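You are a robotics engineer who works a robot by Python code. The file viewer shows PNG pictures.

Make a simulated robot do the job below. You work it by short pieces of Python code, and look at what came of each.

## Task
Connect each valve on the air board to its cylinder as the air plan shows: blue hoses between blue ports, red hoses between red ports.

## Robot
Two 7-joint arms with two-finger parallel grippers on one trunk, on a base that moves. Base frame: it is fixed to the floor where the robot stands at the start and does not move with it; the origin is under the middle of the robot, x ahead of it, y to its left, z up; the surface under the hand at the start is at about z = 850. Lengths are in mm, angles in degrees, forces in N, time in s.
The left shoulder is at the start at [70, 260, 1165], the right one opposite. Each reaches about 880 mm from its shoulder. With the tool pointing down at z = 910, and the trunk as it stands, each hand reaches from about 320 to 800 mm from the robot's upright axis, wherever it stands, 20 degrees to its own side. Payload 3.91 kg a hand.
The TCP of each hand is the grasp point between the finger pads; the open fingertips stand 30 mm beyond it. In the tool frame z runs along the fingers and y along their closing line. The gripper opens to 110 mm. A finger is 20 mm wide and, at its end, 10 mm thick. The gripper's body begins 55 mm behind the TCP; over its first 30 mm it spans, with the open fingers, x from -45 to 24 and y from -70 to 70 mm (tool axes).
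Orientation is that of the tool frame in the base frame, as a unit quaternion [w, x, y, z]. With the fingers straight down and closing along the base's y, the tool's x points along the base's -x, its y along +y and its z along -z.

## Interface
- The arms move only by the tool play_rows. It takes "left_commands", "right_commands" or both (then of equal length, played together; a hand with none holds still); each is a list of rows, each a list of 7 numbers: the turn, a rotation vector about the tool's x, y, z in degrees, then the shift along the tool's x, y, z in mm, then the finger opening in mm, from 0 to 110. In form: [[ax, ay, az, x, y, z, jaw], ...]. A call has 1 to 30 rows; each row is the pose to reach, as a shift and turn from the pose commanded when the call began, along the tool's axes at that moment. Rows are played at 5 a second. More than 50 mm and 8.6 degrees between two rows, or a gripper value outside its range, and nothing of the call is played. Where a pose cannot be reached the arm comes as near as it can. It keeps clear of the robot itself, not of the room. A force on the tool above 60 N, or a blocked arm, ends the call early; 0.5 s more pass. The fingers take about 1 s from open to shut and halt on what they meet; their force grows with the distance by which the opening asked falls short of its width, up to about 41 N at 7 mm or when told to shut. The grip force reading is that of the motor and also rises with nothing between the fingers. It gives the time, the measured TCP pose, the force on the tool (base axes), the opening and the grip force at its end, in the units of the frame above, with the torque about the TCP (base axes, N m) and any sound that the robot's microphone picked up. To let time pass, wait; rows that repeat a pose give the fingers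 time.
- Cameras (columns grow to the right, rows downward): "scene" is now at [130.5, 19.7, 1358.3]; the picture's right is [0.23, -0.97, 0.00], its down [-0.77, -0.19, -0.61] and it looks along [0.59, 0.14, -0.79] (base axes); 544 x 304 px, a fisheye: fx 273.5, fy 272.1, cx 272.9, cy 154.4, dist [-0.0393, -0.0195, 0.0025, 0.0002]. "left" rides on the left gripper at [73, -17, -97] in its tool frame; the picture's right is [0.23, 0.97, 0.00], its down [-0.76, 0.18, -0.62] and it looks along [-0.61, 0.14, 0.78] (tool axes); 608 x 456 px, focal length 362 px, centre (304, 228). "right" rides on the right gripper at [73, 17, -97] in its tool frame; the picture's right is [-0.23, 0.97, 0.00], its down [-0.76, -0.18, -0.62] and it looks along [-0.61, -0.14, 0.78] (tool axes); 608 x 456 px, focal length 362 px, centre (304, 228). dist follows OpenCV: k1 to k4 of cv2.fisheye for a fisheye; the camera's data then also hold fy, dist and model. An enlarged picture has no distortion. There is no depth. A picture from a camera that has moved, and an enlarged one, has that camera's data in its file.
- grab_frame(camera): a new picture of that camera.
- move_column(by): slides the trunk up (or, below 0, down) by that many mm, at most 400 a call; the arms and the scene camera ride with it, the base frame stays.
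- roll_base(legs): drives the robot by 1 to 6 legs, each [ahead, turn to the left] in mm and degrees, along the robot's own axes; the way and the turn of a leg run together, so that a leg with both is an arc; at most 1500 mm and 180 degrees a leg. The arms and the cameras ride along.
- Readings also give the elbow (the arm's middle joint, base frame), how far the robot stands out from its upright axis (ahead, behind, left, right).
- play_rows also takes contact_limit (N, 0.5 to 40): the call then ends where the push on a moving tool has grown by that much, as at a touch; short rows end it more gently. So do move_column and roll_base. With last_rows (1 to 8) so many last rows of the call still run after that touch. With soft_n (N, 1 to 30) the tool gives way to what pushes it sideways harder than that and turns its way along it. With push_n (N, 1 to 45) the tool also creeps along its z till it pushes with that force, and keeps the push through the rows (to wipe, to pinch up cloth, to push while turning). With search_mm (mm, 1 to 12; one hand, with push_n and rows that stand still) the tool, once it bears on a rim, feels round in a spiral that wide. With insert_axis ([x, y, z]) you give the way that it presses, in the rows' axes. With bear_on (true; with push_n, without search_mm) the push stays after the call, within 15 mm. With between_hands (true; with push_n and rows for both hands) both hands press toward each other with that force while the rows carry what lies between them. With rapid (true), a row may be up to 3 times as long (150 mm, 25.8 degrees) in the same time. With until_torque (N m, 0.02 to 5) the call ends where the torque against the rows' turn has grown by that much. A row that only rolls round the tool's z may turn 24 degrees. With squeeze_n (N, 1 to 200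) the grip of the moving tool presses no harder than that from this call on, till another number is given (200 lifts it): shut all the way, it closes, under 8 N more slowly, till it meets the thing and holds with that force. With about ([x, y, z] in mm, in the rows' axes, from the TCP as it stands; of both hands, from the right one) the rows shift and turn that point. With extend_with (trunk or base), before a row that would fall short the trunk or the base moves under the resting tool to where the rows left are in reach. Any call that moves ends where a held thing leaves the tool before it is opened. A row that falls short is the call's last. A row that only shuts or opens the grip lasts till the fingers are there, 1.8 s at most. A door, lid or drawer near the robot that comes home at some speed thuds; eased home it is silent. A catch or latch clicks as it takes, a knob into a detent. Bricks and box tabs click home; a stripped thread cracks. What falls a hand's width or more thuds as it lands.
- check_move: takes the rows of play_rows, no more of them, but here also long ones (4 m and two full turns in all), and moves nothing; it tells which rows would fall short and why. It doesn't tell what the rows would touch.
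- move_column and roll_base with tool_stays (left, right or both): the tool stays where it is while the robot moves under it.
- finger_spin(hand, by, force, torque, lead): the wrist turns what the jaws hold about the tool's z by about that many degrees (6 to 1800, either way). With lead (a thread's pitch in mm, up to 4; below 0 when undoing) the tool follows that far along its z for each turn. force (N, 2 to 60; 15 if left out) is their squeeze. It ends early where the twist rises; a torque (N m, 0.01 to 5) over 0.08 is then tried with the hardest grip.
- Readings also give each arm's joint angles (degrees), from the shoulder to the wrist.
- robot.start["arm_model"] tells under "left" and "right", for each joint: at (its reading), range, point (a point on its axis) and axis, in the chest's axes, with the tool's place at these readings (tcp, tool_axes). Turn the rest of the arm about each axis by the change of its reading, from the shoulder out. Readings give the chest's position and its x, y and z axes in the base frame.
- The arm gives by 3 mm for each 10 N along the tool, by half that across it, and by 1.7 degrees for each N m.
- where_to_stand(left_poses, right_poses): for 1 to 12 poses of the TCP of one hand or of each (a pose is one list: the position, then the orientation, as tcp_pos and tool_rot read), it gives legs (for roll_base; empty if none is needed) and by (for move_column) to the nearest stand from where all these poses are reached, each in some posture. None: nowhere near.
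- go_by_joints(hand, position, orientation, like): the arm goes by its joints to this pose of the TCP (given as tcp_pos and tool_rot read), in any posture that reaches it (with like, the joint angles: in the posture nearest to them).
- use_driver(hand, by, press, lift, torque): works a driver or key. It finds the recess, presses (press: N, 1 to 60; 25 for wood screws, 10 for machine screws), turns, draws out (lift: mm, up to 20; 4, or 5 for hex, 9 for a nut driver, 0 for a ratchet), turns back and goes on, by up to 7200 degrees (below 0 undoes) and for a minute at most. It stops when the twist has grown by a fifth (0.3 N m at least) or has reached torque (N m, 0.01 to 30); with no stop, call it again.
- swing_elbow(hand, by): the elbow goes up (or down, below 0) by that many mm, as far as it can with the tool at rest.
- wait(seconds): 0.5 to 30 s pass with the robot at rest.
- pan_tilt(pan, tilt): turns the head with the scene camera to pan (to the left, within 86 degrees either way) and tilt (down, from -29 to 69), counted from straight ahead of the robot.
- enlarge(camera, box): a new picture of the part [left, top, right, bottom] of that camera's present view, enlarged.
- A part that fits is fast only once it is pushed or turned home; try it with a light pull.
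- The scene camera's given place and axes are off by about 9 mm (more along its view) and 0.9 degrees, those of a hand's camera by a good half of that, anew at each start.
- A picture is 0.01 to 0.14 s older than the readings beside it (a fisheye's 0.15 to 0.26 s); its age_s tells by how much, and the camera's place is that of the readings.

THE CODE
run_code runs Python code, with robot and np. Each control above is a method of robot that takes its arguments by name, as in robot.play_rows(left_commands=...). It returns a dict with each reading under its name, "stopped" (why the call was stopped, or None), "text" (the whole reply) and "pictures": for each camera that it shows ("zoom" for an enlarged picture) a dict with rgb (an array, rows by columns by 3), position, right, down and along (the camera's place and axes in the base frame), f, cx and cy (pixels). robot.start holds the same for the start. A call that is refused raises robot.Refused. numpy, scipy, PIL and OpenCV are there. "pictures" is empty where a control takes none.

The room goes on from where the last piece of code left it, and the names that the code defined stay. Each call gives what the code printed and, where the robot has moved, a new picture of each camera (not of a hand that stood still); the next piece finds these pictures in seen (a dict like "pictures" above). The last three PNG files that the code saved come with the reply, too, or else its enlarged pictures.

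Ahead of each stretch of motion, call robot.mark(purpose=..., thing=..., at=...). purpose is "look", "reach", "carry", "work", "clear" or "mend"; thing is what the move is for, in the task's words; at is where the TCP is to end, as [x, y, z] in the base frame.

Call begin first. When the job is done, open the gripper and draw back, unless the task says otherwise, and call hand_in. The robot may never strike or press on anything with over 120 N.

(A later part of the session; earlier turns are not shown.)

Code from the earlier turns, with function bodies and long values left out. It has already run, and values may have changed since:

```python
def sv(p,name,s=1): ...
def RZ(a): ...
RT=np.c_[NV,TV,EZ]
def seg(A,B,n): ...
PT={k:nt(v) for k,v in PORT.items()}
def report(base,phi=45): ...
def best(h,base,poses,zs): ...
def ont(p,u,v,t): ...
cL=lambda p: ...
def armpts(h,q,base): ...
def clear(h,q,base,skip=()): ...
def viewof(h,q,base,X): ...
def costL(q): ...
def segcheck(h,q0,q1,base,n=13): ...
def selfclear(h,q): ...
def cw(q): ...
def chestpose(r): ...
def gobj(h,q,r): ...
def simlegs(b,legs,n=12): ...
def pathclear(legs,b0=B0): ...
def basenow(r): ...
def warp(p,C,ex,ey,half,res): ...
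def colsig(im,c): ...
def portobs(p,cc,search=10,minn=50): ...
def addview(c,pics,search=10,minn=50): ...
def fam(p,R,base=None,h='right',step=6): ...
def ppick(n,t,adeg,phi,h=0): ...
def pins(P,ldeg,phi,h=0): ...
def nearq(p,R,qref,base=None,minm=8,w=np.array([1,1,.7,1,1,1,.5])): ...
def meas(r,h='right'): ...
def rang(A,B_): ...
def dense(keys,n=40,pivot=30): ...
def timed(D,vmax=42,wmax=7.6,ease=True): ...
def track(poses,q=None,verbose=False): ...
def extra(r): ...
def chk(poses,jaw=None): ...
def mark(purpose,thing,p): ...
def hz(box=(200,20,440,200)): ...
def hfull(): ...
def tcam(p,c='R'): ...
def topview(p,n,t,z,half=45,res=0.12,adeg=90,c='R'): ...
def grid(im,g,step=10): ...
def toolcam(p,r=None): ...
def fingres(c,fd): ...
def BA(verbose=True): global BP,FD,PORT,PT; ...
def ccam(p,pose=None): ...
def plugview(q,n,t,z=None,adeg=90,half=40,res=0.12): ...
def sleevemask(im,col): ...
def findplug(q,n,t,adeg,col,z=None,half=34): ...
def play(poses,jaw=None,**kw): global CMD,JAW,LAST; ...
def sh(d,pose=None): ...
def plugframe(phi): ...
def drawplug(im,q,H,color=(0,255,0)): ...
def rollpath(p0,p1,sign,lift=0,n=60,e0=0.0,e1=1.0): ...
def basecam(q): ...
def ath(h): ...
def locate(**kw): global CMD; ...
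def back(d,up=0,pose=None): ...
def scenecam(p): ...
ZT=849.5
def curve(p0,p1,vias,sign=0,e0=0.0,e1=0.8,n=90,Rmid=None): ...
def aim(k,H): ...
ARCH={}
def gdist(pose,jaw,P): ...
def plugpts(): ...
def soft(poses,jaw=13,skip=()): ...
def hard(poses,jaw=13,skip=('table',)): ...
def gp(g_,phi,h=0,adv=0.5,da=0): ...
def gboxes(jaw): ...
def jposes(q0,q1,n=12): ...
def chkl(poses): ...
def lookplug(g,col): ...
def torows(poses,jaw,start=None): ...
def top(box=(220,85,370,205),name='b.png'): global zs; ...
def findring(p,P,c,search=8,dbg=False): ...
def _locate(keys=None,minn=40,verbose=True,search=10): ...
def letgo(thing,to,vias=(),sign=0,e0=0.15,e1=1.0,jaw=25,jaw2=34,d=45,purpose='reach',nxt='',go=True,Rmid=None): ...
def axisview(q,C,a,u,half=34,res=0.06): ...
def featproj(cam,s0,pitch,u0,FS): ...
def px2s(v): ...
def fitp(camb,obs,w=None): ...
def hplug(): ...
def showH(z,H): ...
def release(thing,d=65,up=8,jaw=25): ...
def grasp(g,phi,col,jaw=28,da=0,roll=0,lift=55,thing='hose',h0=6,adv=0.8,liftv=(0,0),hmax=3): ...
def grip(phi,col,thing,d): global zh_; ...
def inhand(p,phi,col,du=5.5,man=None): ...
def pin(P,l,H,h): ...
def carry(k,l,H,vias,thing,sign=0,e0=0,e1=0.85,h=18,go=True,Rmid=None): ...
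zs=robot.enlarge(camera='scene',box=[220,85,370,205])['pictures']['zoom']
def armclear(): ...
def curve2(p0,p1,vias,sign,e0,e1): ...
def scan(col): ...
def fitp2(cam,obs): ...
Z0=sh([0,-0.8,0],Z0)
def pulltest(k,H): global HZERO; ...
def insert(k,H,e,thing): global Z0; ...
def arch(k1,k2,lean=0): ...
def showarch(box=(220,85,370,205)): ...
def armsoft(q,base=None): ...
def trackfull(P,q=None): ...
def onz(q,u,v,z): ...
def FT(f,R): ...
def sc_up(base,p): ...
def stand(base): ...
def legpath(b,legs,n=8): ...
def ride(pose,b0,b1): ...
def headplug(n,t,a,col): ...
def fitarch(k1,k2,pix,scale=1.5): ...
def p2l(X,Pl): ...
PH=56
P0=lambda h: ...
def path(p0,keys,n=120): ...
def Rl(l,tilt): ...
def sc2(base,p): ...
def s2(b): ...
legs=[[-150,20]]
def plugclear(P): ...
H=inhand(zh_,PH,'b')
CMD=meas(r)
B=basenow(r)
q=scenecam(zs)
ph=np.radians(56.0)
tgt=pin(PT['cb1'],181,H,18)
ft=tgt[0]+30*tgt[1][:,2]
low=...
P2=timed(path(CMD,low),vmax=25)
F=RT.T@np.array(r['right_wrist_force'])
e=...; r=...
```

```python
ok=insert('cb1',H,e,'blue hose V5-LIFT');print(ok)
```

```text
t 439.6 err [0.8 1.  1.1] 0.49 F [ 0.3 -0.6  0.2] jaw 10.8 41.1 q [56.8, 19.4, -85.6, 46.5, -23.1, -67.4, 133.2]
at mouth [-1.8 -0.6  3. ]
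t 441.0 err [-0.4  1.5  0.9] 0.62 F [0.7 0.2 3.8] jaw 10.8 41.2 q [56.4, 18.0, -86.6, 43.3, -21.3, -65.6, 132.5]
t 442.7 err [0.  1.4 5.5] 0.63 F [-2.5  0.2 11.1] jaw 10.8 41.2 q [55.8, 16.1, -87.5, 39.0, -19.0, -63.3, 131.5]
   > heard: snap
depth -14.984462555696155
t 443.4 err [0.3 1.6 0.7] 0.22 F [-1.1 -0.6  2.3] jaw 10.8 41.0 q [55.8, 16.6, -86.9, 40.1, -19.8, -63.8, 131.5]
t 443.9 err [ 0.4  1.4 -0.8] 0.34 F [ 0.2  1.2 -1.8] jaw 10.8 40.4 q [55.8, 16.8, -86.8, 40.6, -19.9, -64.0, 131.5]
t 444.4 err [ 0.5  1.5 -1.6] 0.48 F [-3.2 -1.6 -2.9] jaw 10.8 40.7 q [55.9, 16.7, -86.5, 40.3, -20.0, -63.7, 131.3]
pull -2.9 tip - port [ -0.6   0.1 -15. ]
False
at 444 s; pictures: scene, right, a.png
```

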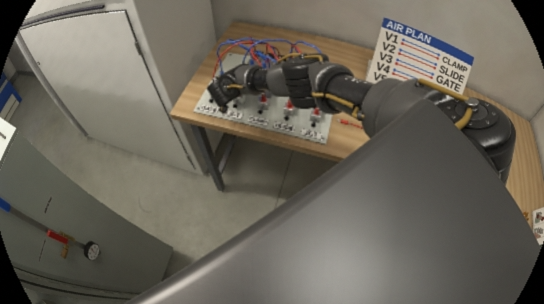

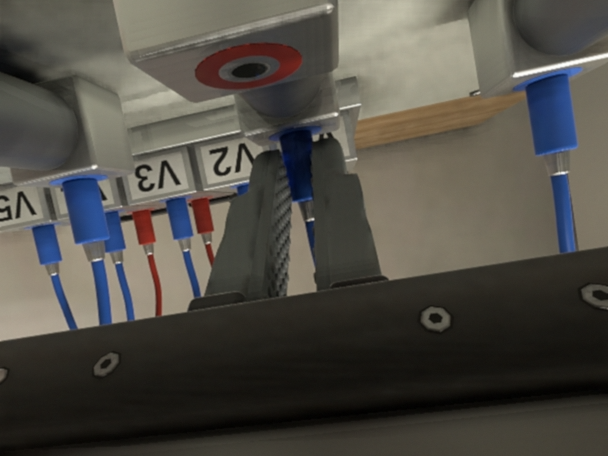

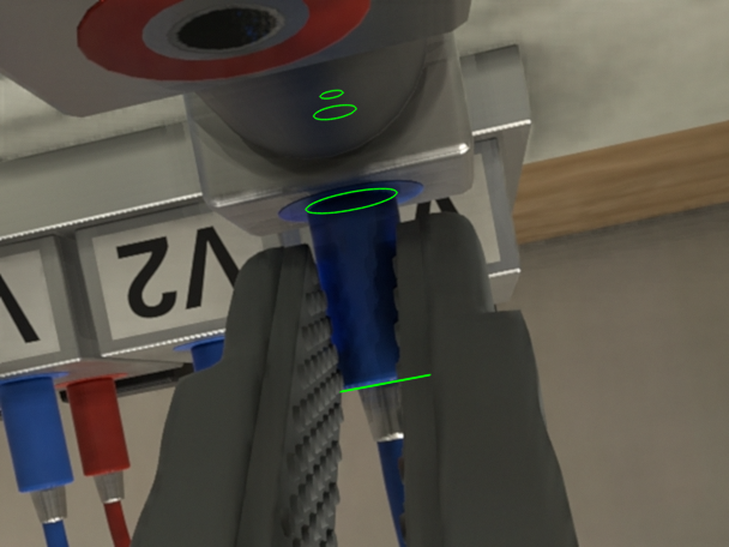

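```python
hp=CMD[0][2]-Z0[0][2]+0.8;r=play([ath(hp),ath(hp)]);F=RT.T@np.array(r['right_wrist_force']);ps=locate(verbose=False,search=12);print(F,ps[0]+ps[1]@H['tip']-PT['cb1']);HZERO=hp+F[2]/2.3-0.3
zz=hz((200,60,400,260));sv(drawplug(zz['rgb'].copy(),toolcam(zz),H),'a.png',1.2)
# way out and on to the last red hose
gB=(479,122,90)
print([ (k,int(sc_up(B,p))) for k,p in (('Bl',gp(gB,45)),('vr4',pins(PT['vr4'],270,45)),('vr4_250',pins(PT['vr4'],250,45)))])
for z_ in (1414,1330,1250,1180):
    b=[B[0],B[1],B[2],z_];print(z_,[int(sc_up(b,p)) for p in (gp(gB,45),pins(PT['vr4'],270,45,-6),pins(PT['vr4'],258,45,-6),gp((520,0,-100),56),gp((500,-30,-100),60))],s2(b))
```

```text
t 444.9 err [-0.5  2.3 -0.3] 0.5 F [-2.5 -1.  -4.6] jaw 10.8 40.6 q [55.9, 16.9, -86.3, 40.6, -20.3, -63.8, 131.3]
[-2.5 -1.  -4.6] [ -0.6   0.1 -14.9]
[('Bl', 49), ('vr4', -99), ('vr4_250', 19)]
1414 [49, -99, -99, 22, 22] [33, 25, 21, 25, 29]
1330 [52, 10, 31, 11, 14] [27, 6, 1, 23, 22]
1250 [50, 28, 41, 4, 5] [24, -6, -11, 14, 1]
1180 [43, 32, 45, 4, 13] [21, -15, -18, -3, -8]
at 445 s; pictures: scene, a.png
```

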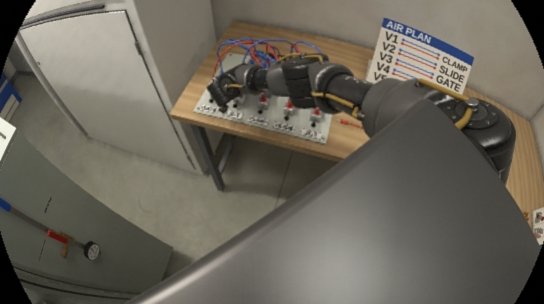

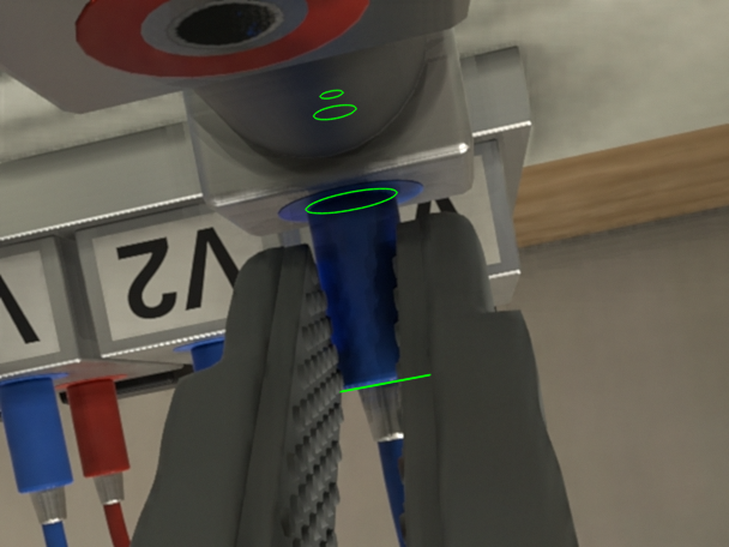

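```python
DZ=95
b0=back(45,0,ath(HZERO));print(b0[0]+30*b0[1][:,2])
hov=gp(gB,45,38+DZ)
def rolled(l,tilt,ro): return Rl(l,tilt)@RZ(np.array(float(ro)))
out=[((435,503,955),Rl(190,PH)),((375,470,985),Rl(212,52)),((350,350,1000),rolled(240,47,-30)),((375,210,1005),rolled(262,45,-100)),(hov[0]+30*hov[1][:,2],hov[1])]
P=timed(path(b0,out));Q=[ath(HZERO),b0]+P;print(len(P),chkl(Q));soft(Q,30);hard(Q,30);trackfull(Q)
print([min(gdist(p,30,A)[0] for A in ARCH.values()) for p in Q])
```

```text
[491.2 496.6 931.6]
36 every row is in reach
arches {'vr0cr2': (6, 'body', 0), 'vr2cr0': (19, 'body', 0)} plugs (21, 'body', 0)
hard (4, 'fing', 'cyl', 0)
  margin (8, 29) jump 26 clear (np.float64(4.109241098037842), 'cyl', 0) soft (51, 0) end q [ -49.   81.   10.   89.  -17.   25. -128.]
[6, 25, 40, 61, 67, 70, 72, 74, 77, 81, 86, 90, 85, 83, 82, 83, 86, 88, 91, 91, 89, 86, 84, 82, 80, 78, 77, 75, 75, 75, 76, 77, 80, 84, 90, 90, 91, 92]
at 445 s; pictures: scene
```

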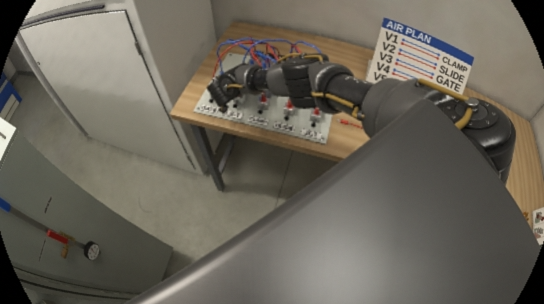

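```python
mark('clear','blue hose V5-LIFT',P[7][0])
r=play([ath(HZERO)],24)
r=play([back(10,0,ath(HZERO)),back(28,0,ath(HZERO)),b0]+P[:8],25);HALF=[]
if not r['stopped']:
    mark('reach','red hose for V5',gp(gB,45,0)[0]);r=play(P[8:],42)
    if not r['stopped']:
        r=robot.move_column(by=-DZ);LAST=r;CMD=meas(r);B=basenow(r);print(r['stopped'],np.round(B,1),CMD[0]+30*CMD[1][:,2],r['right_joint angles'])
        g_=lookplug(gB,'r')
top((180,10,360,170))
```

```text
t 445.7 err [2.3 0.1 0.2] 0.34 F [0.4 0.4 0.1] jaw 23.7 0.0 q [55.8, 16.6, -86.9, 39.8, -19.4, -63.5, 131.2]
t 448.6 err [ 2.6  1.8 -0.2] 0.4 F [ 0.1  0.1 -0.4] jaw 24.8 0.1 q [79.0, 45.9, -130.1, 115.5, -1.2, -66.0, 111.2]
t 454.6 err [ 2.5 -0.5 -1.4] 0.46 F [ 0.5 -0.4  0.2] jaw 41.8 0.0 q [62.7, 90.2, -116.1, 89.5, 1.8, 26.5, -118.6]
None [-222.   158.6   52.7 1320.7] [481.9 123.2 893.7] [66.6, 90.3, -119.8, 89.6, 1.6, 26.4, -118.6]
plug [478.7 121.7  88.8] size 13.09 27.88 fill 0.93
at 456 s; pictures: scene, right, left, plug.png, b.png
```

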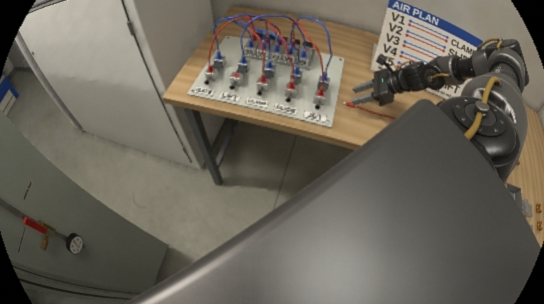

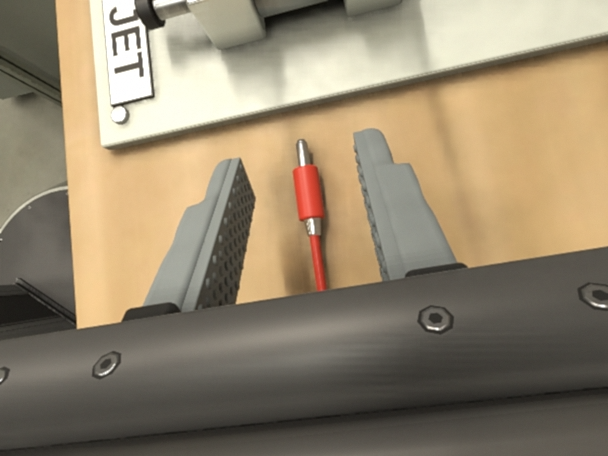

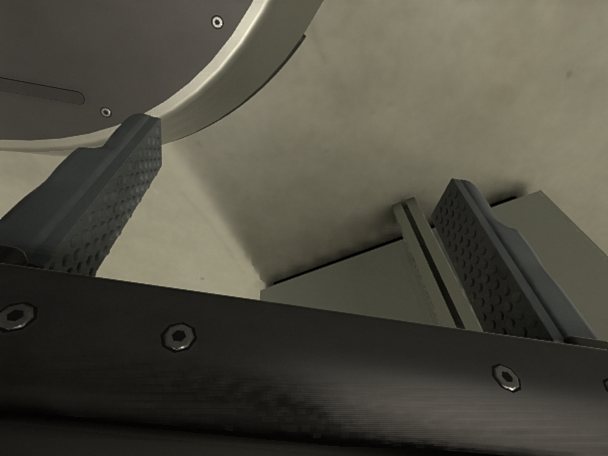

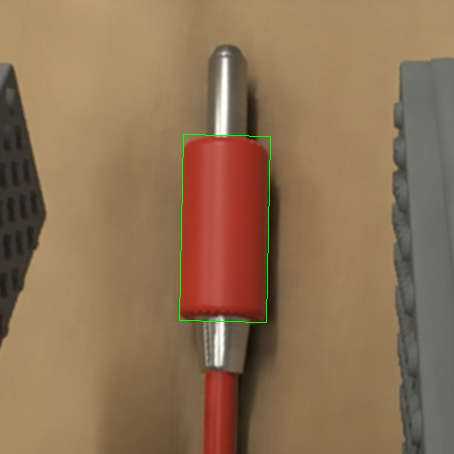

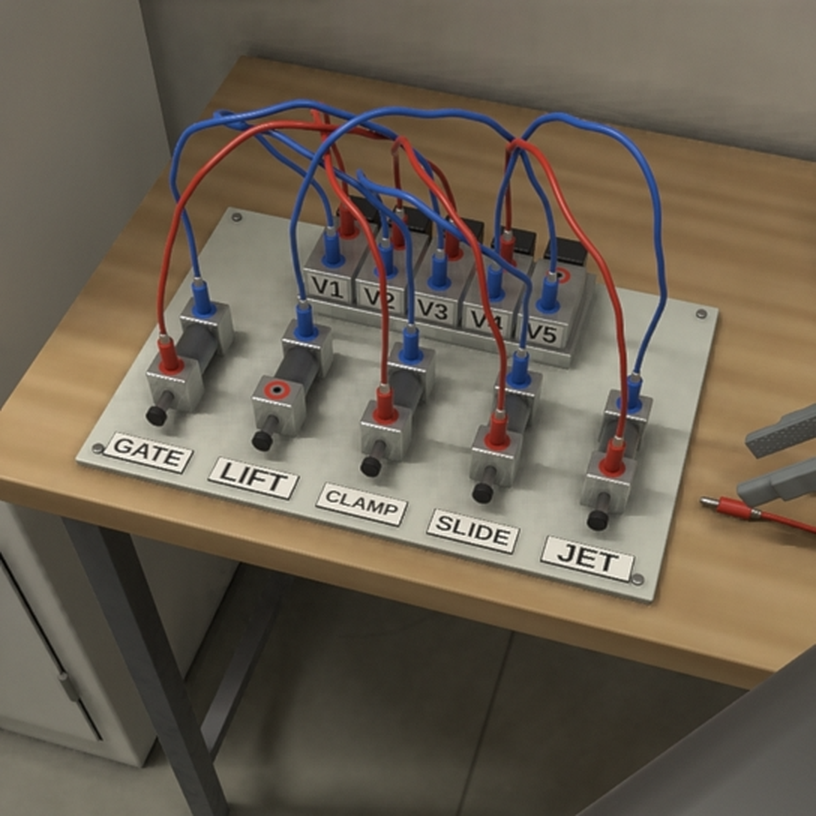

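```python
arch('vb4','cb1',-12)
H=grasp(g_,45,'r',jaw=28,thing='red hose for V5',liftv=(22,2),lift=55)
if H is not None:
    for l in (262,268):
        P=carry('vr4',l,H,[(590,155,960),(645,235,965)],'red hose V5-LIFT',+1,0.08,0.92,go=False);trackfull(P+[pin(PT['vr4'],l,H,-22)])
```

```text
t 457.6 err [-0.8 -0.8 -1. ] 0.4 F [-0.7  0.3 -0.1] jaw 27.7 0.1 q [61.5, 86.4, -122.7, 87.2, 11.0, 23.7, -115.4]
TOUCH stopped in row 6 ( short by [ 0.  0. -6.]
t 459.2 err [-1.   0.7  0. ] 0.48 F [-0.4  1.   0.2] jaw 27.7 0.0 q [60.4, 85.5, -122.9, 86.3, 12.5, 23.8, -114.8]
   > stopped in row 6 (right hand): the force on the tool changed by as much as was asked; the commanded pose now lies on the row's line, as far along as the tool got
touch at h 0.1 meas 0.1
t 460.0 err [-0.2  0.4  0.8] 0.4 F [ 0.  -0.6  0.7] jaw 10.7 41.1 q [60.4, 85.4, -122.9, 86.0, 12.5, 24.0, -114.7]
t 461.1 err [-1.8  0.6  0.4] 0.4 F [-0.3 -0.   0.5] jaw 10.7 41.5 q [67.5, 91.6, -115.4, 89.4, -3.4, 26.3, -118.3]
feat [110, 337, 789, 932] s0,pitch,u0 [-1.11, -0.22, -0.27] res [-0.4, 1.1, -1.0, 0.3, -0.5, -0.2] left edge [-6.46, -6.16] tip dev -0.17
tip y -0.08 width 5.88
27 every row is in reach
arches {'vb4cb1': (21, 'fing', 26)} plugs (24, 'fing', 26)
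hard (36, 'fing', 'valve', 26)
 seated: arches {'vb4cb1': (12, 'fing', 0)} plugs (12, 'fing', 0)
  margin (2, 8) jump 97 clear (np.float64(-4.190508162464994), 'valve', 27) soft (63, 26) end q [ 60.  51. -67.  25. -48.  32.  36.]
27 every row is in reach
arches {'vb4cb1': (23, 'fing', 26)} plugs (25, 'fing', 26)
hard (36, 'fing', 'valve', 26)
 seated: arches {'vb4cb1': (14, 'fing', 0)} plugs (14, 'fing', 0)
  margin (8, 24) jump 97 clear (np.float64(-4.076775227447797), 'valve', 27) soft (69, 27) end q [ 66.  51. -97.  26. -27.  49.  56.]
at 461 s; pictures: scene, right, a.png
```

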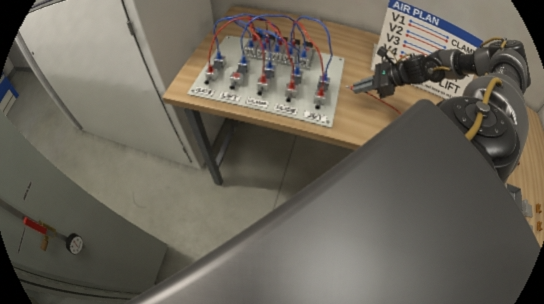

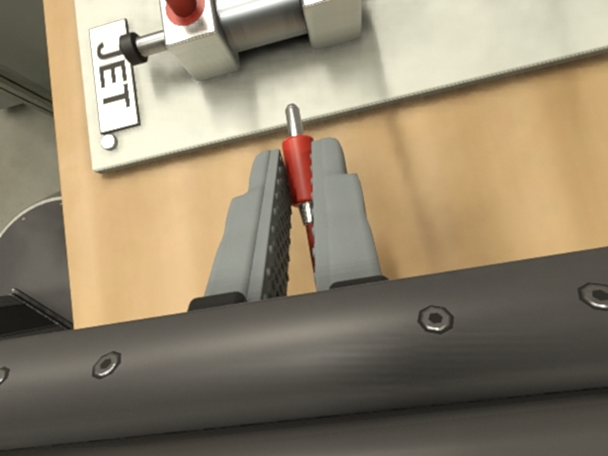

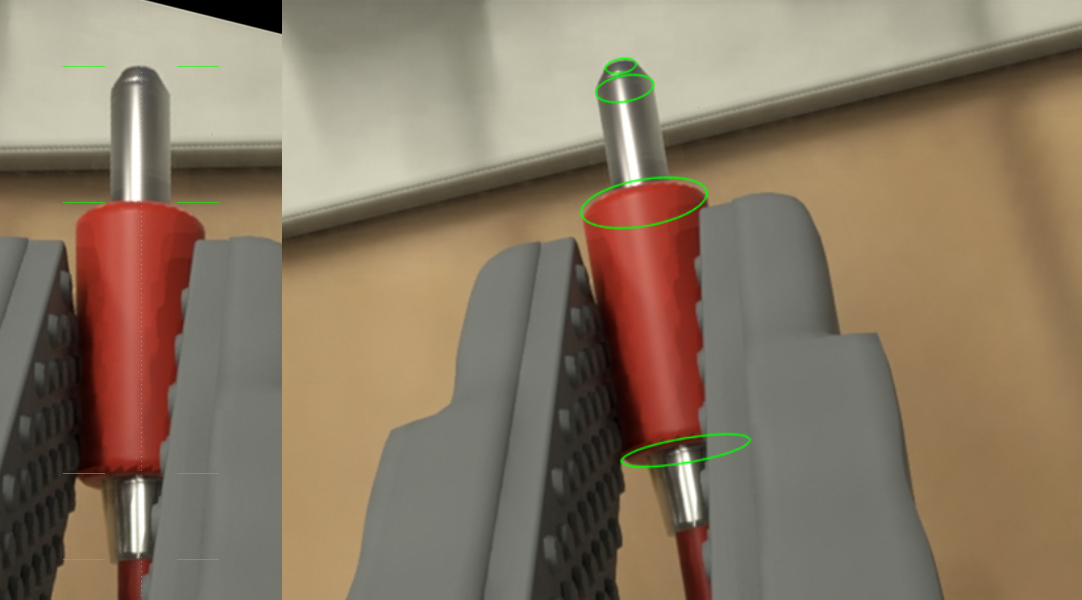

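```python
e=carry('vr4',261,H,[(588,158,960),(640,238,965)],'red hose V5-LIFT',+1,0.08,0.92);top((250,0,430,160));print(chkl([sh([0,0,-z]) for z in (10,20,30,42)]))
```

```text
27 every row is in reach
arches {'vb4cb1': (21, 'fing', 26)} plugs (24, 'fing', 26)
hard (36, 'fing', 'valve', 26)
 seated: arches {'vb4cb1': (11, 'fing', 0)} plugs (12, 'fing', 0)
t 467.0 err [-0.   0.8  0.3] 0.43 F [ 0.1 -0.7  0.2] jaw 10.9 40.6 q [65.3, 61.5, -82.2, 48.8, -35.1, 28.5, 57.8]
rings [('cr0', 42, 10.5), ('cb0', 58, 10.5), ('vr0', 40, 10.7), ('cb1', 57, 10.5), ('vb1', 40, 10.5), ('cb2', 55, 10.5), ('vr3', 48, 10.4), ('vb4', 52, 10.5), ('vr4', 72, 10.4)] 
  off [0.02, 2.37, 0.29, -0.09, -0.02, -0.1] sd [0.12, 0.24, 0.18] cost 1.2
tip - port [ 0.   2.1 18.2] axis [0.003, -0.005, -1.0]
every row is in reach
at 467 s; pictures: scene, right, a.png, b.png
```

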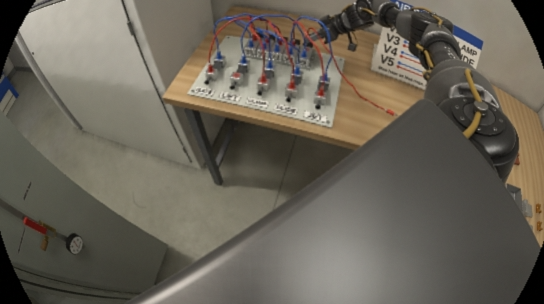

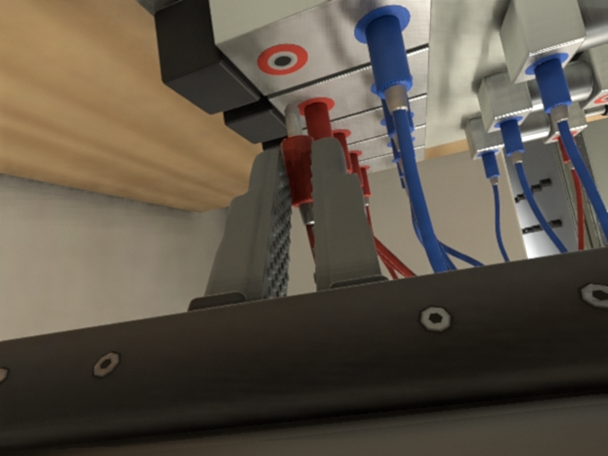

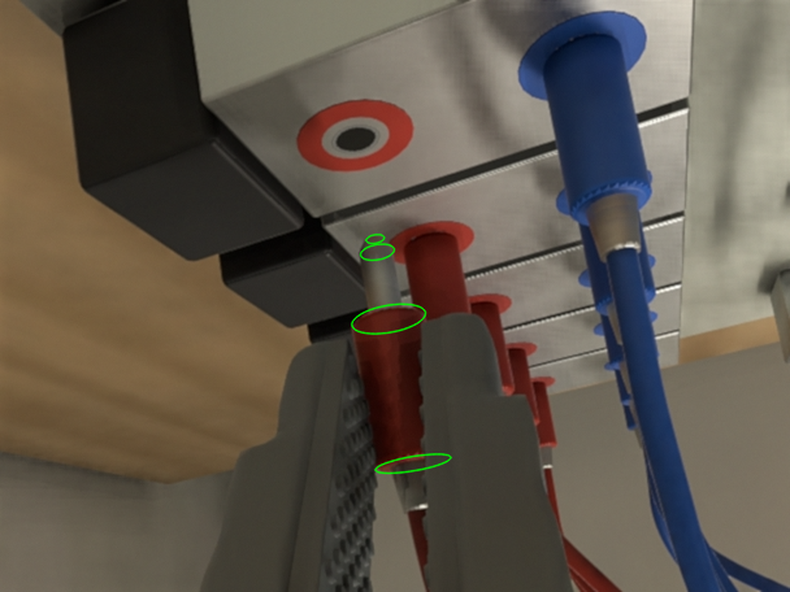

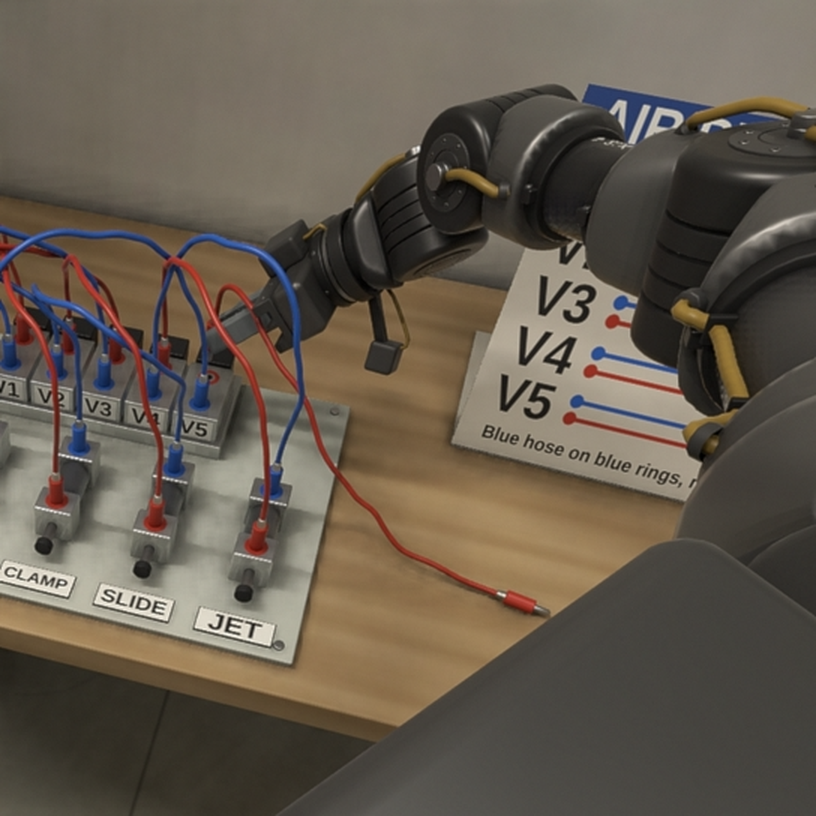

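```python
q=scenecam(zs);gt=onz(q,519/1.5,601/1.5,ZT+6.5);print(gt)
ok=insert('vr4',H,e,'red hose V5-LIFT');print(ok)
if ok:
    r=release('red hose V5-LIFT',jaw=23);HALF=['vr4'];top((250,0,430,160))
    gh=headplug(gt[0],gt[1],-100,'r')
```

```text
[496.3 -15.3 856. ]
t 468.1 err [-0.2  0.3 -1.5] 0.46 F [-0.8  0.2  0. ] jaw 10.9 41.1 q [63.0, 60.8, -81.5, 47.7, -33.2, 28.8, 57.8]
at mouth [-1.1 -1.   2.6]
t 469.6 err [-1.5 -0.1  1.1] 0.38 F [-0.5  0.   3.1] jaw 10.9 40.4 q [62.3, 59.8, -81.5, 45.8, -32.6, 29.7, 57.4]
t 471.4 err [-0.4 -0.3  5.4] 0.64 F [-0.5 -0.6  9.9] jaw 10.9 40.7 q [60.9, 58.5, -81.3, 43.3, -31.1, 31.1, 56.9]
   > heard: snap
depth -14.18753564940539
NOT HOME
False
at 471 s; pictures: scene, right, a.png
```

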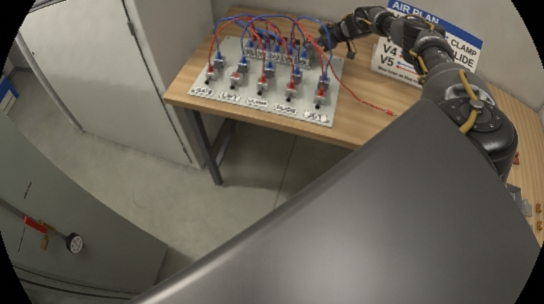

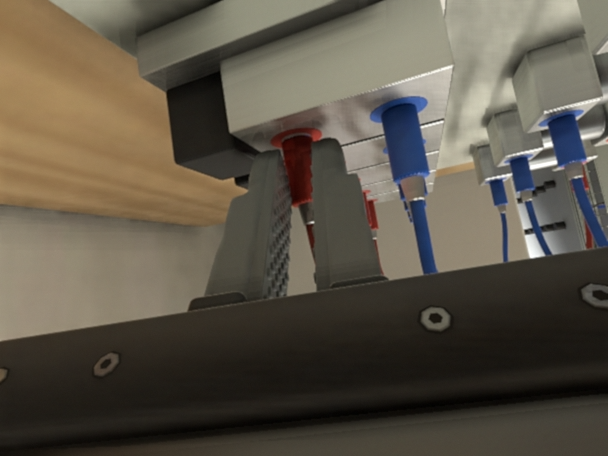

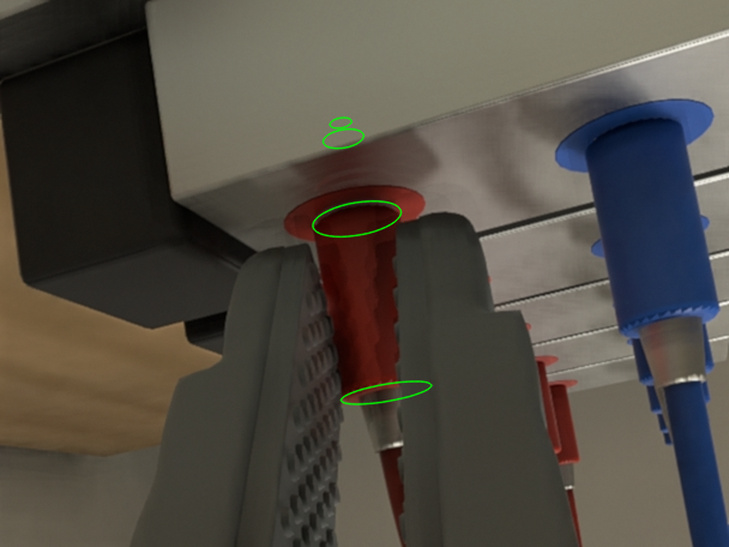

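```python
r=play([ath(h) for h in (-22,-23,-23.8)],contact_limit=10);ps=locate(verbose=False,search=12);d=(ps[0]+ps[1]@H['tip']-PT['vr4'])[2];print('depth',d)
ok=d<-14.6 and pulltest('vr4',H);print(ok)
if ok:
    r=release('red hose V5-LIFT',jaw=23);HALF=['vr4'];top((250,0,430,160))
    gh=headplug(gt[0],gt[1],-100,'r')
```

```text
t 472.3 err [-0.4 -0.5  8.1] 0.75 F [-0.2 -1.  14.3] jaw 10.9 41.3 q [60.7, 58.3, -81.3, 42.8, -30.9, 31.5, 56.8]
depth -15.099546046237379
t 473.1 err [-0.2  0.   1.1] 0.12 F [-0.8 -0.3  1.3] jaw 10.9 40.7 q [61.2, 58.6, -81.4, 43.6, -31.7, 30.8, 56.8]
t 473.8 err [-0.2  0.2 -0.4] 0.42 F [-0.5  1.5 -1.9] jaw 10.9 41.4 q [61.4, 58.7, -81.5, 43.9, -32.0, 30.4, 56.8]
t 474.2 err [-0.2  0.2 -1.1] 0.42 F [-0.6  0.6 -3.4] jaw 10.9 41.1 q [61.5, 58.7, -81.5, 43.9, -32.2, 30.4, 56.8]
pull -3.4 tip - port [ -0.2  -0.5 -15. ]
False
at 474 s; pictures: scene, a.png
```

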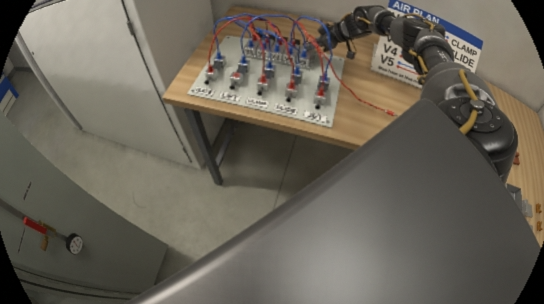

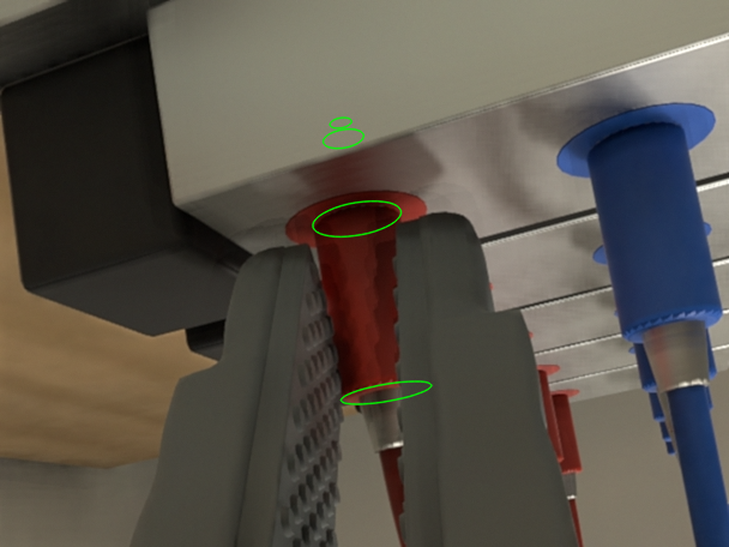

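```python
r=release('red hose V5-LIFT',jaw=24);HALF=['vr4'];top((250,0,430,160))
gh=headplug(gt[0],gt[1],-100,'r')
PH=54
if gh:
    tg=gp(gh,PH,36);P=timed(curve(CMD,tg,[(625,160,985),(540,45,950)],0,0.15,0.97));Q=P+[gp(gh,PH,-2)];print(len(P),chkl(Q));soft(P,44);hard(P,44);trackfull(Q)
    hi=sh([0,0,-DZ],gp(gh,PH,36));print('with trunk up first:');B0=B;B=[B[0],B[1],B[2],B[3]+DZ];fam(*gp(gh,PH,0),step=5);B=B0;print('as is');fam(*gp(gh,PH,0),step=5)
```

```text
t 475.2 err [-1.  -0.1 -0.1] 0.34 F [-0.3  1.2 -1. ] jaw 22.7 0.0 q [61.3, 58.6, -81.4, 43.5, -31.7, 30.8, 56.6]
t 476.4 err [-1.  -0.7  0.8] 0.5 F [0.4 0.4 0.2] jaw 23.8 0.1 q [62.2, 70.1, -77.7, 58.7, -36.0, 26.9, 58.3]
plug [491.9 -14.1 -97.5] size 18.28 28.65 fill 0.91
14 every row is in reach
arches {} plugs (68, 'fing', 0)
hard (80, 'fing', 'valve', 0)
  margin (6, 11) jump 17 clear (np.float64(-2.0253088437123097), 'table', 14) soft (33, 14) end q [  83.   57. -138.   70.  -72.    5.   76.]
with trunk up first:
   [   7.    32.3   13.6   64.     0.4 -102.5  -56. ] 12 117 [ 234.6  -14.5 1105.8]
   [  18.7   31.1   -5.2   44.8   71.1  -97.8 -116. ] 12 77 [ 261.9   46.5 1117.5]
   [  37.3   20.3   46.8   32.5   83.9  -40.  -152.8] 0 112 [ 286.3  145.5 1152.7]
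   [ 25.6  43.4  -2.5  34.1 -82.6 -80.   23.2] 1 117 [ 322.4   17.5 1180.2]
   [ 50.   49.8 -90.1  38.3 -78.9 -15.   53.3] 5 117 [ 365.5   57.4 1243.4]
   [  66.8   45.8 -142.    51.9  -58.8   15.    76.9] 4 117 [ 381.2   95.9 1284. ]
as is
   [ 53.4  11.9  79.   66.4  82.5  -5.  168.6] 1 117 [ 291.8  227.1 1108.2]
   [ 59.9  11.   91.4  70.3  72.2   5.  162.7] 9 117 [ 300.2  246.1 1136.9]
   [ 68.3  11.6 106.2  74.7  57.4  15.  153.8] 18 117 [ 314.4  260.1 1177.8]
   [ 76.9  14.5 121.4  78.4  39.1  22.5 142.7] 25 117 [ 332.8  260.2 1223.6]
   [  76.5   59.5 -123.9   67.7  -79.3   -1.6   72. ] 4 117 [ 400.    29.9 1254. ]
   [ 85.9  20.7 139.3  81.1  14.5  27.2 128. ] 7 117 [ 357.2  238.4 1272.4]
at 476 s; pictures: scene, right, b.png, plug.png
```

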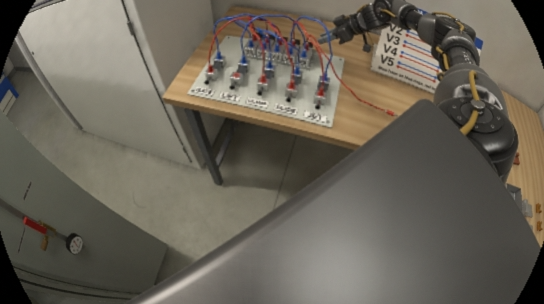

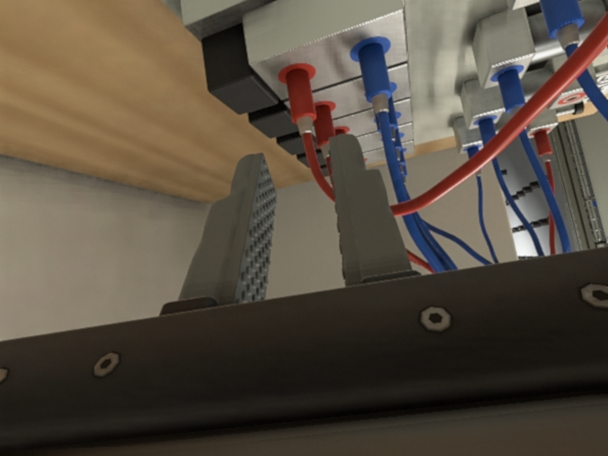

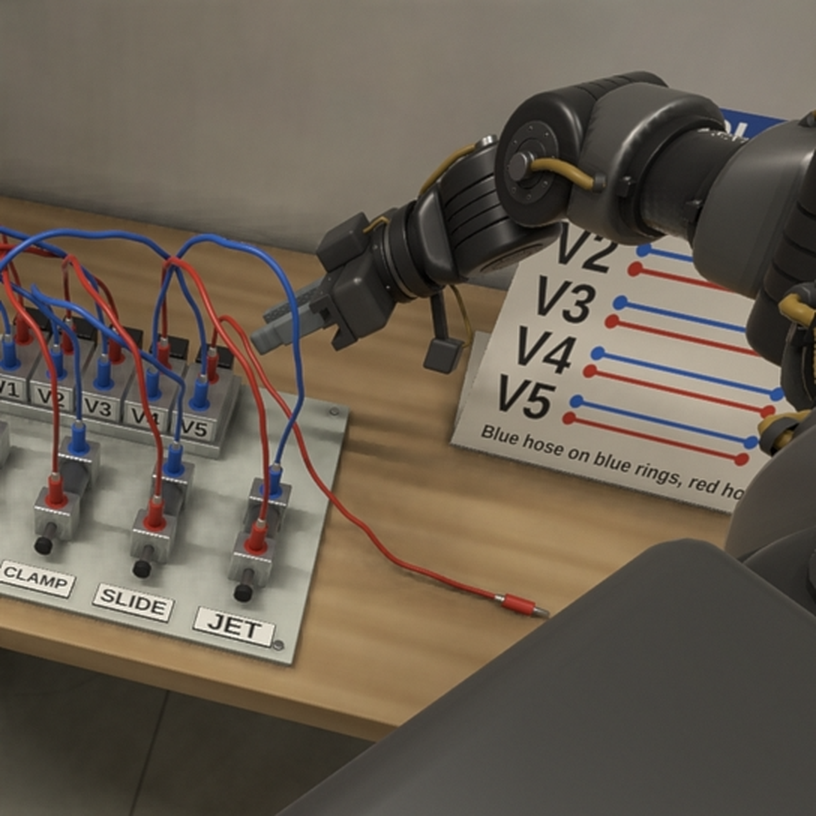

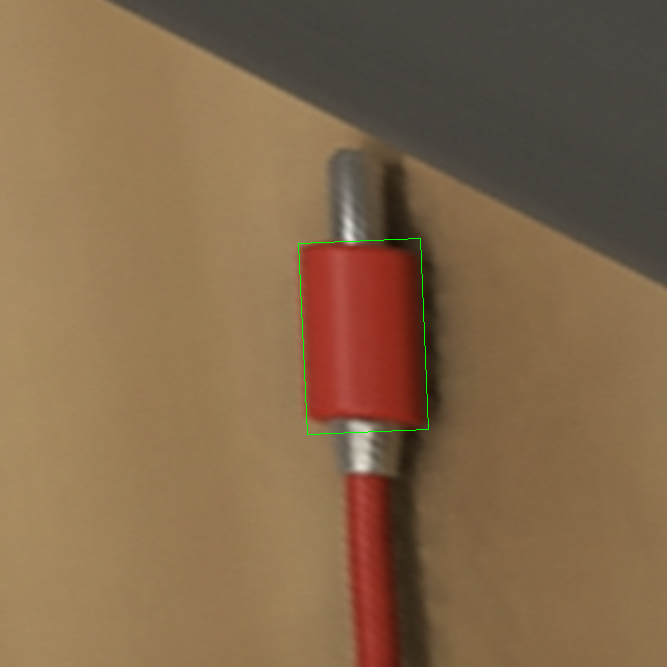

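```python
mark('reach','red hose from V5, free plug',gp(gh,PH,0)[0]);r=play(P,42);g_=lookplug(gh,'r');H=None
if g_ is not None and np.hypot(g_[0]-gh[0],g_[1]-gh[1])<7 and not r['stopped']:
    H=grasp(g_,PH,'r',jaw=28,thing='red hose from V5, free plug',liftv=(12,8),lift=40,adv=0)
```

```text
t 479.8 err [-0.9  0.1  0.7] 0.4 F [-0.5  0.1 -0.7] jaw 41.6 0.1 q [84.5, 62.3, -127.4, 75.1, -83.2, -2.0, 75.1]
plug [492.9 -16.8 -97.5] size 12.6 26.85 fill 0.99
t 480.9 err [-2.5  0.1 -1.2] 0.3 F [-0.8 -0.5 -0.3] jaw 27.6 0.0 q [79.3, 59.9, -127.1, 70.8, -79.0, -1.1, 74.3]
TOUCH stopped in row 6 ( short by [ 0.  -0.  -6.2]
t 482.6 err [ 0.4 -1.4  0. ] 0.34 F [0.3 0.3 1.2] jaw 27.6 0.1 q [78.4, 59.4, -127.1, 69.5, -78.2, -0.8, 73.7]
   > stopped in row 6 (right hand): the force on the tool changed by as much as was asked; the commanded pose now lies on the row's line, as far along as the tool got
touch at h 0.3 meas 0.4
t 483.3 err [ 0.4 -1.4  0. ] 0.34 F [-0.6  0.2  0.2] jaw 10.6 40.5 q [78.4, 59.3, -127.1, 69.5, -78.2, -0.7, 73.7]
t 484.4 err [-1.6  0.7 -0.3] 0.24 F [ 0.4 -0.3  0.4] jaw 10.6 40.9 q [84.0, 60.8, -126.2, 70.9, -84.0, -1.2, 72.3]
feat [83, 319, 769, 908] s0,pitch,u0 [0.66, 0.2, 0.08] res [-0.1, 0.1, -0.6, 0.6, 0.1, 0.2] left edge [-6.46, -5.98] tip dev -0.01
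tip y -0.2 width 5.76
at 484 s; pictures: scene, right, plug.png, a.png
```

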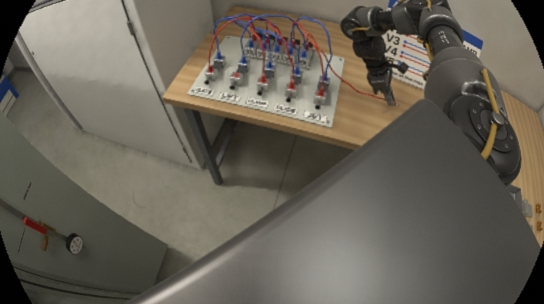

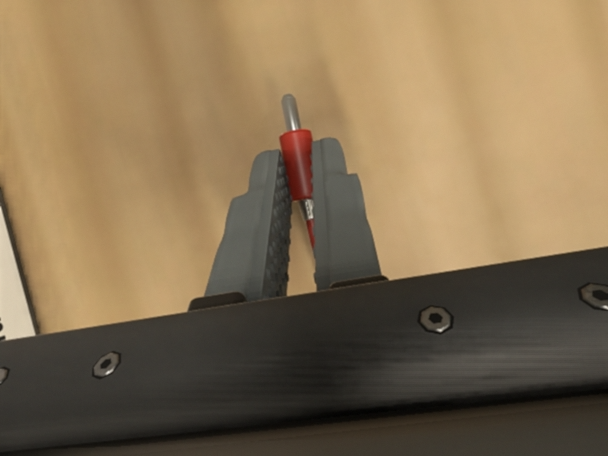

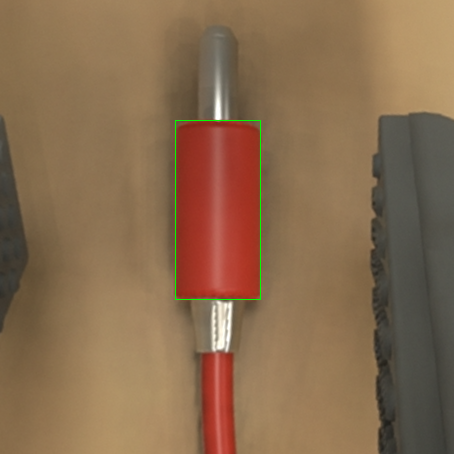

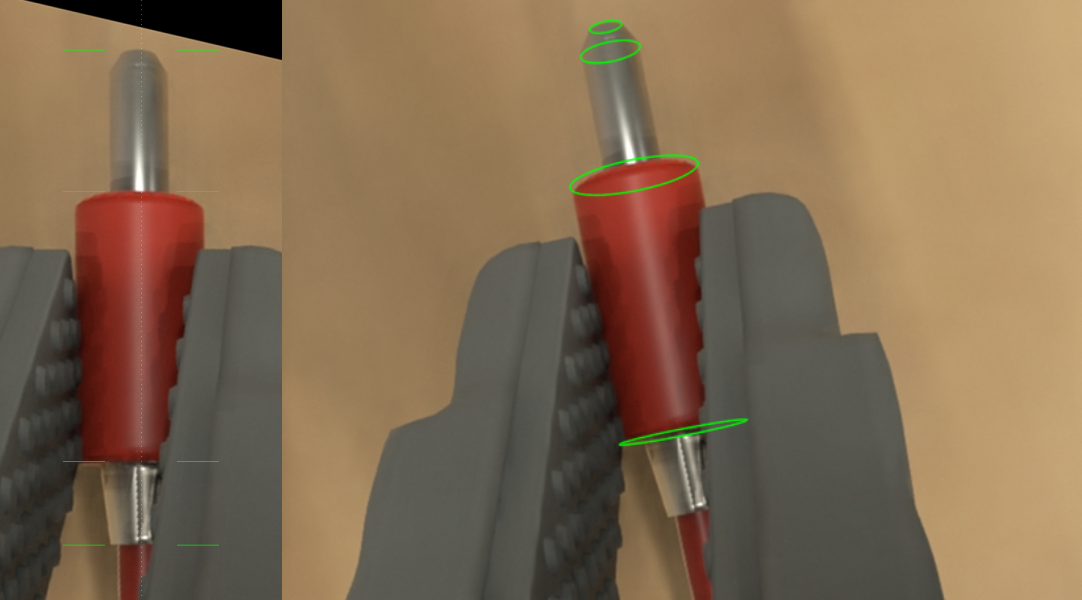

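```python
q=scenecam(robot.enlarge(camera='scene',box=[180,10,360,170])['pictures']['zoom'])
s5=fitarch('vb4','cb1',[(552,245),(548,215),(535,175),(515,140),(480,120),(410,112),(350,123),(315,165),(297,220),(299,270)])
s4=fitarch('vb3','cb4',[(497,230),(500,200),(515,150),(550,118),(600,130),(640,170),(658,220),(663,295),(645,350)])
for s in s5+s4: print(s[2][3:-2:5].round().astype(int).tolist())
ARCH['vb4cb1']=max(s5,key=lambda s:s[2][:,2].max())[2];ARCH['vb3cb4']=max(s4,key=lambda s:s[2][:,2].max())[2]
st=sh([0,0,93]);B0=B;B=[B[0],B[1],B[2],B[3]+93]
try:
    tgt=pin(PT['cr1'],198,H,18);ft=tgt[0]+30*tgt[1][:,2];print(ft)
    keys=[((545,85,1075),Rl(258,8)),((565,200,1150),Rl(256,45)),((540,320,1160),Rl(250,PH)),((470,410,1145),Rl(243,PH)),((418,475,1110),Rl(234,52)),((410,497,1040),Rl(218,51)),((432,501,975),Rl(204,53)),(ft,tgt[1])]
    P=timed(path(st,keys),vmax=38);print(len(P));soft(P);hard(P);print(plugclear(P));track(P+[sh([0,0,-40],tgt)],verbose=True)
    print([int(np.linalg.norm(p+R@(H['face']-35*H['a'])-PT['vr4']-[0,0,35])) for p,R in P])
finally: B=B0
```

```text
vb4 cb1 lean -10.0 L 436 top [ 531.  427. 1092.]
vb3 cb4 lean 8.0 L 432 top [ 538.  286. 1102.]
[[601, 320, 984], [585, 333, 1031], [569, 353, 1069], [552, 383, 1087], [537, 414, 1092], [523, 446, 1089], [516, 471, 1065], [516, 490, 1026], [520, 500, 979]]
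[[606, 362, 983], [594, 355, 1031], [572, 333, 1078], [547, 299, 1101], [527, 268, 1100], [516, 247, 1083], [512, 232, 1055], [512, 222, 1019], [519, 221, 973]]
[456.4 501.  939.8]
27
arches {} plugs (65, 'fing', 26)
hard (38, 'fing', 'cyl', 26)
[200, 186, 173, 162, 152, 144, 137, 130, 123, 109, 91, 68, 47, 32, 38, 60, 57, 44, 43, 28, 34, 43, 46, 61, 82, 71, 65]
0 [  92.8   60.6 -138.9   73.6  -76.4    5.    73.4] 7 (np.float64(141.44042375203355), 'table')
1 [  97.1   65.6 -135.5   76.6  -76.     3.9   72. ] 7 (np.float64(156.7870376280939), 'table')
2 [ 103.5   69.3 -137.3   79.5  -73.3    5.    71.5] 9 (np.float64(172.07309209470975), 'table')
3 [ 106.9   73.7 -134.1   81.2  -72.6    5.    69.8] 11 (np.float64(186.69463151466383), 'plan8')
4 [ 108.2   78.  -128.9   82.5  -72.1    5.1   68. ] 11 (np.float64(193.35730184306593), 'plan9')
5 [ 116.6   80.8 -134.5   84.3  -68.1    7.5   67.8] 12 (np.float64(200.15008286177292), 'plan10')
6 [ 107.6   84.9 -118.9   85.   -68.1    7.5   65.8] 15 (np.float64(205.53123598809844), 'plan6')
7 [ 117.5   87.4 -127.    86.6  -63.2   10.    66. ] 20 (np.float64(209.6630068651648), 'plan10')
8 [ -1.   87.7  -2.6  87.3 -62.7  10.   64.4] 21 (np.float64(211.42131996150692), 'plan11')
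9 [ -8.   81.1  14.3  87.2 -66.3   7.5  61.4] 17 (np.float64(213.61471719887768), 'plan11')
10 [ -8.7  77.9  18.2  88.9 -62.8   7.5  61.8] 21 (np.float64(218.34214559213197), 'plan11')
11 [ -5.1  75.   16.2  91.6 -57.9   5.8  64. ] 26 (np.float64(229.0049048953925), 'plan11')
12 [  0.6  73.7   9.1  94.8 -52.2   2.3  68. ] 31 (np.float64(246.20894629666898), 'plan11')
13 [  8.   72.1   0.5  98.  -48.8  -3.2  72. ] 35 (np.float64(250.94537264935286), 'valve')
14 [ 15.   70.   -7.4 101.4 -46.9 -10.1  76. ] 37 (np.float64(249.63220598555128), 'valve')
15 [ 20.5  67.4 -13.6 105.1 -46.3 -17.8  80. ] 37 (np.float64(248.49677755455923), 'cyl')
16 [ 25.1  64.1 -18.8 108.7 -47.  -25.9  84. ] 35 (np.float64(244.7592458529267), 'cyl')
17 [ 29.2  59.9 -23.2 111.4 -48.9 -34.1  88. ] 32 (np.float64(243.4679425713294), 'cyl')
18 [ 32.9  54.9 -27.  112.7 -51.7 -42.3  92. ] 31 (np.float64(236.1077249479431), 'cyl')
19 [ 36.   49.3 -31.1 112.5 -53.8 -50.7  96. ] 30 (np.float64(223.51671764455887), 'cyl')
20 [ 37.2  43.8 -35.6 110.4 -51.9 -60.   98.3] 32 (np.float64(200.46904344261222), 'cyl')
21 [ 38.9  41.2 -44.9 106.9 -41.6 -67.5  98.8] 37 (np.float64(169.4010305262327), 'cyl')
22 [ 42.7  40.1 -57.6 102.2 -28.5 -72.1 100. ] 41 (np.float64(137.4686170666822), 'cyl')
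23 [ 48.8  38.2 -71.9  95.5 -21.2 -74.4 108. ] 40 (np.float64(104.60468723539648), 'cyl')
24 [ 51.1  34.8 -79.9  86.9 -14.5 -75.  112. ] 40 (np.float64(70.97787317351049), 'cyl')
25 [ 52.1  32.3 -83.6  79.7 -13.2 -73.2 116. ] 41 (np.float64(47.92242681555638), 'cyl')
26 [ 51.9  31.  -84.1  76.1 -11.4 -72.3 116. ] 42 (np.float64(37.57845331903309), 'cyl')
27 [ 52.2  27.7 -91.1  68.2  -8.8 -67.3 120. ] 40 (np.float64(-2.428229060658282), 'cyl')
rows 28 worst margin (np.float64(7.6267809805109295), 0) jump 124 clear (np.float64(-2.428229060658282), 'cyl', 27) end q [ 52.2  27.7 -91.1  68.2  -8.8 -67.3 120. ]
[328, 316, 305, 296, 289, 283, 279, 276, 275, 274, 273, 270, 267, 266, 269, 277, 290, 306, 323, 338, 344, 338, 326, 311, 293, 278, 271]
at 484 s; pictures: 1751_zoom.png
```

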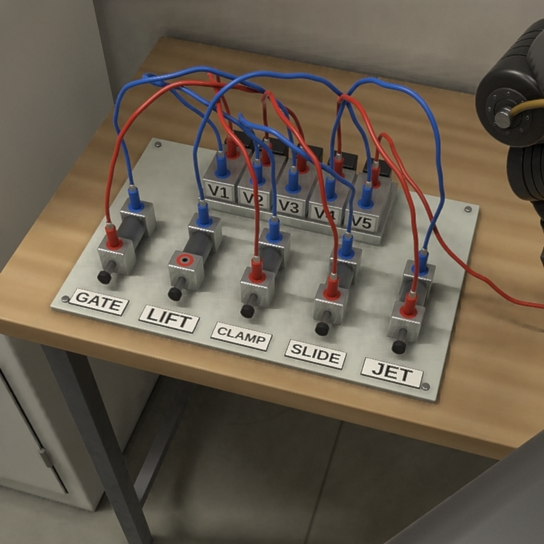

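```python
mark('carry','red hose V5-LIFT',sh([0,0,-32],tgt)[0])
r=robot.move_column(by=93);LAST=r;R_=CMD[1];CMD=meas(r);B=basenow(r);print(r['stopped'],np.round(B,1))
P=timed(path(CMD,keys),vmax=36);c=chkl(P+[sh([0,0,-42],tgt)]);print(len(P),c)
if c.startswith('every'):
    r=play(P);e=aim('cr1',H)
top((190,0,370,160))
```

```text
None [-222.   158.7   52.7 1413.4]
27 every row is in reach
t 492.2 err [ 0.6 -2.7  2.1] 0.03 F [-0.  -0.1 -0.5] jaw 10.6 41.0 q [61.9, 28.8, -97.1, 74.9, -34.3, -68.8, 145.9]
rings [('cr0', 50, 10.5), ('cb0', 53, 10.6), ('cr1', 72, 10.5), ('cb1', 51, 10.5), ('vb1', 57, 10.6), ('cb2', 54, 10.5)] 
  off [-0.64, -0.49, 1.38, 0.02, 0.06, 0.09] sd [0.17, 0.1, 0.11] cost 0.9
tip - port [-0.7 -0.4 19.4] axis [-0.001, 0.0, -1.0]
at 492 s; pictures: scene, right, left, a.png, b.png
```

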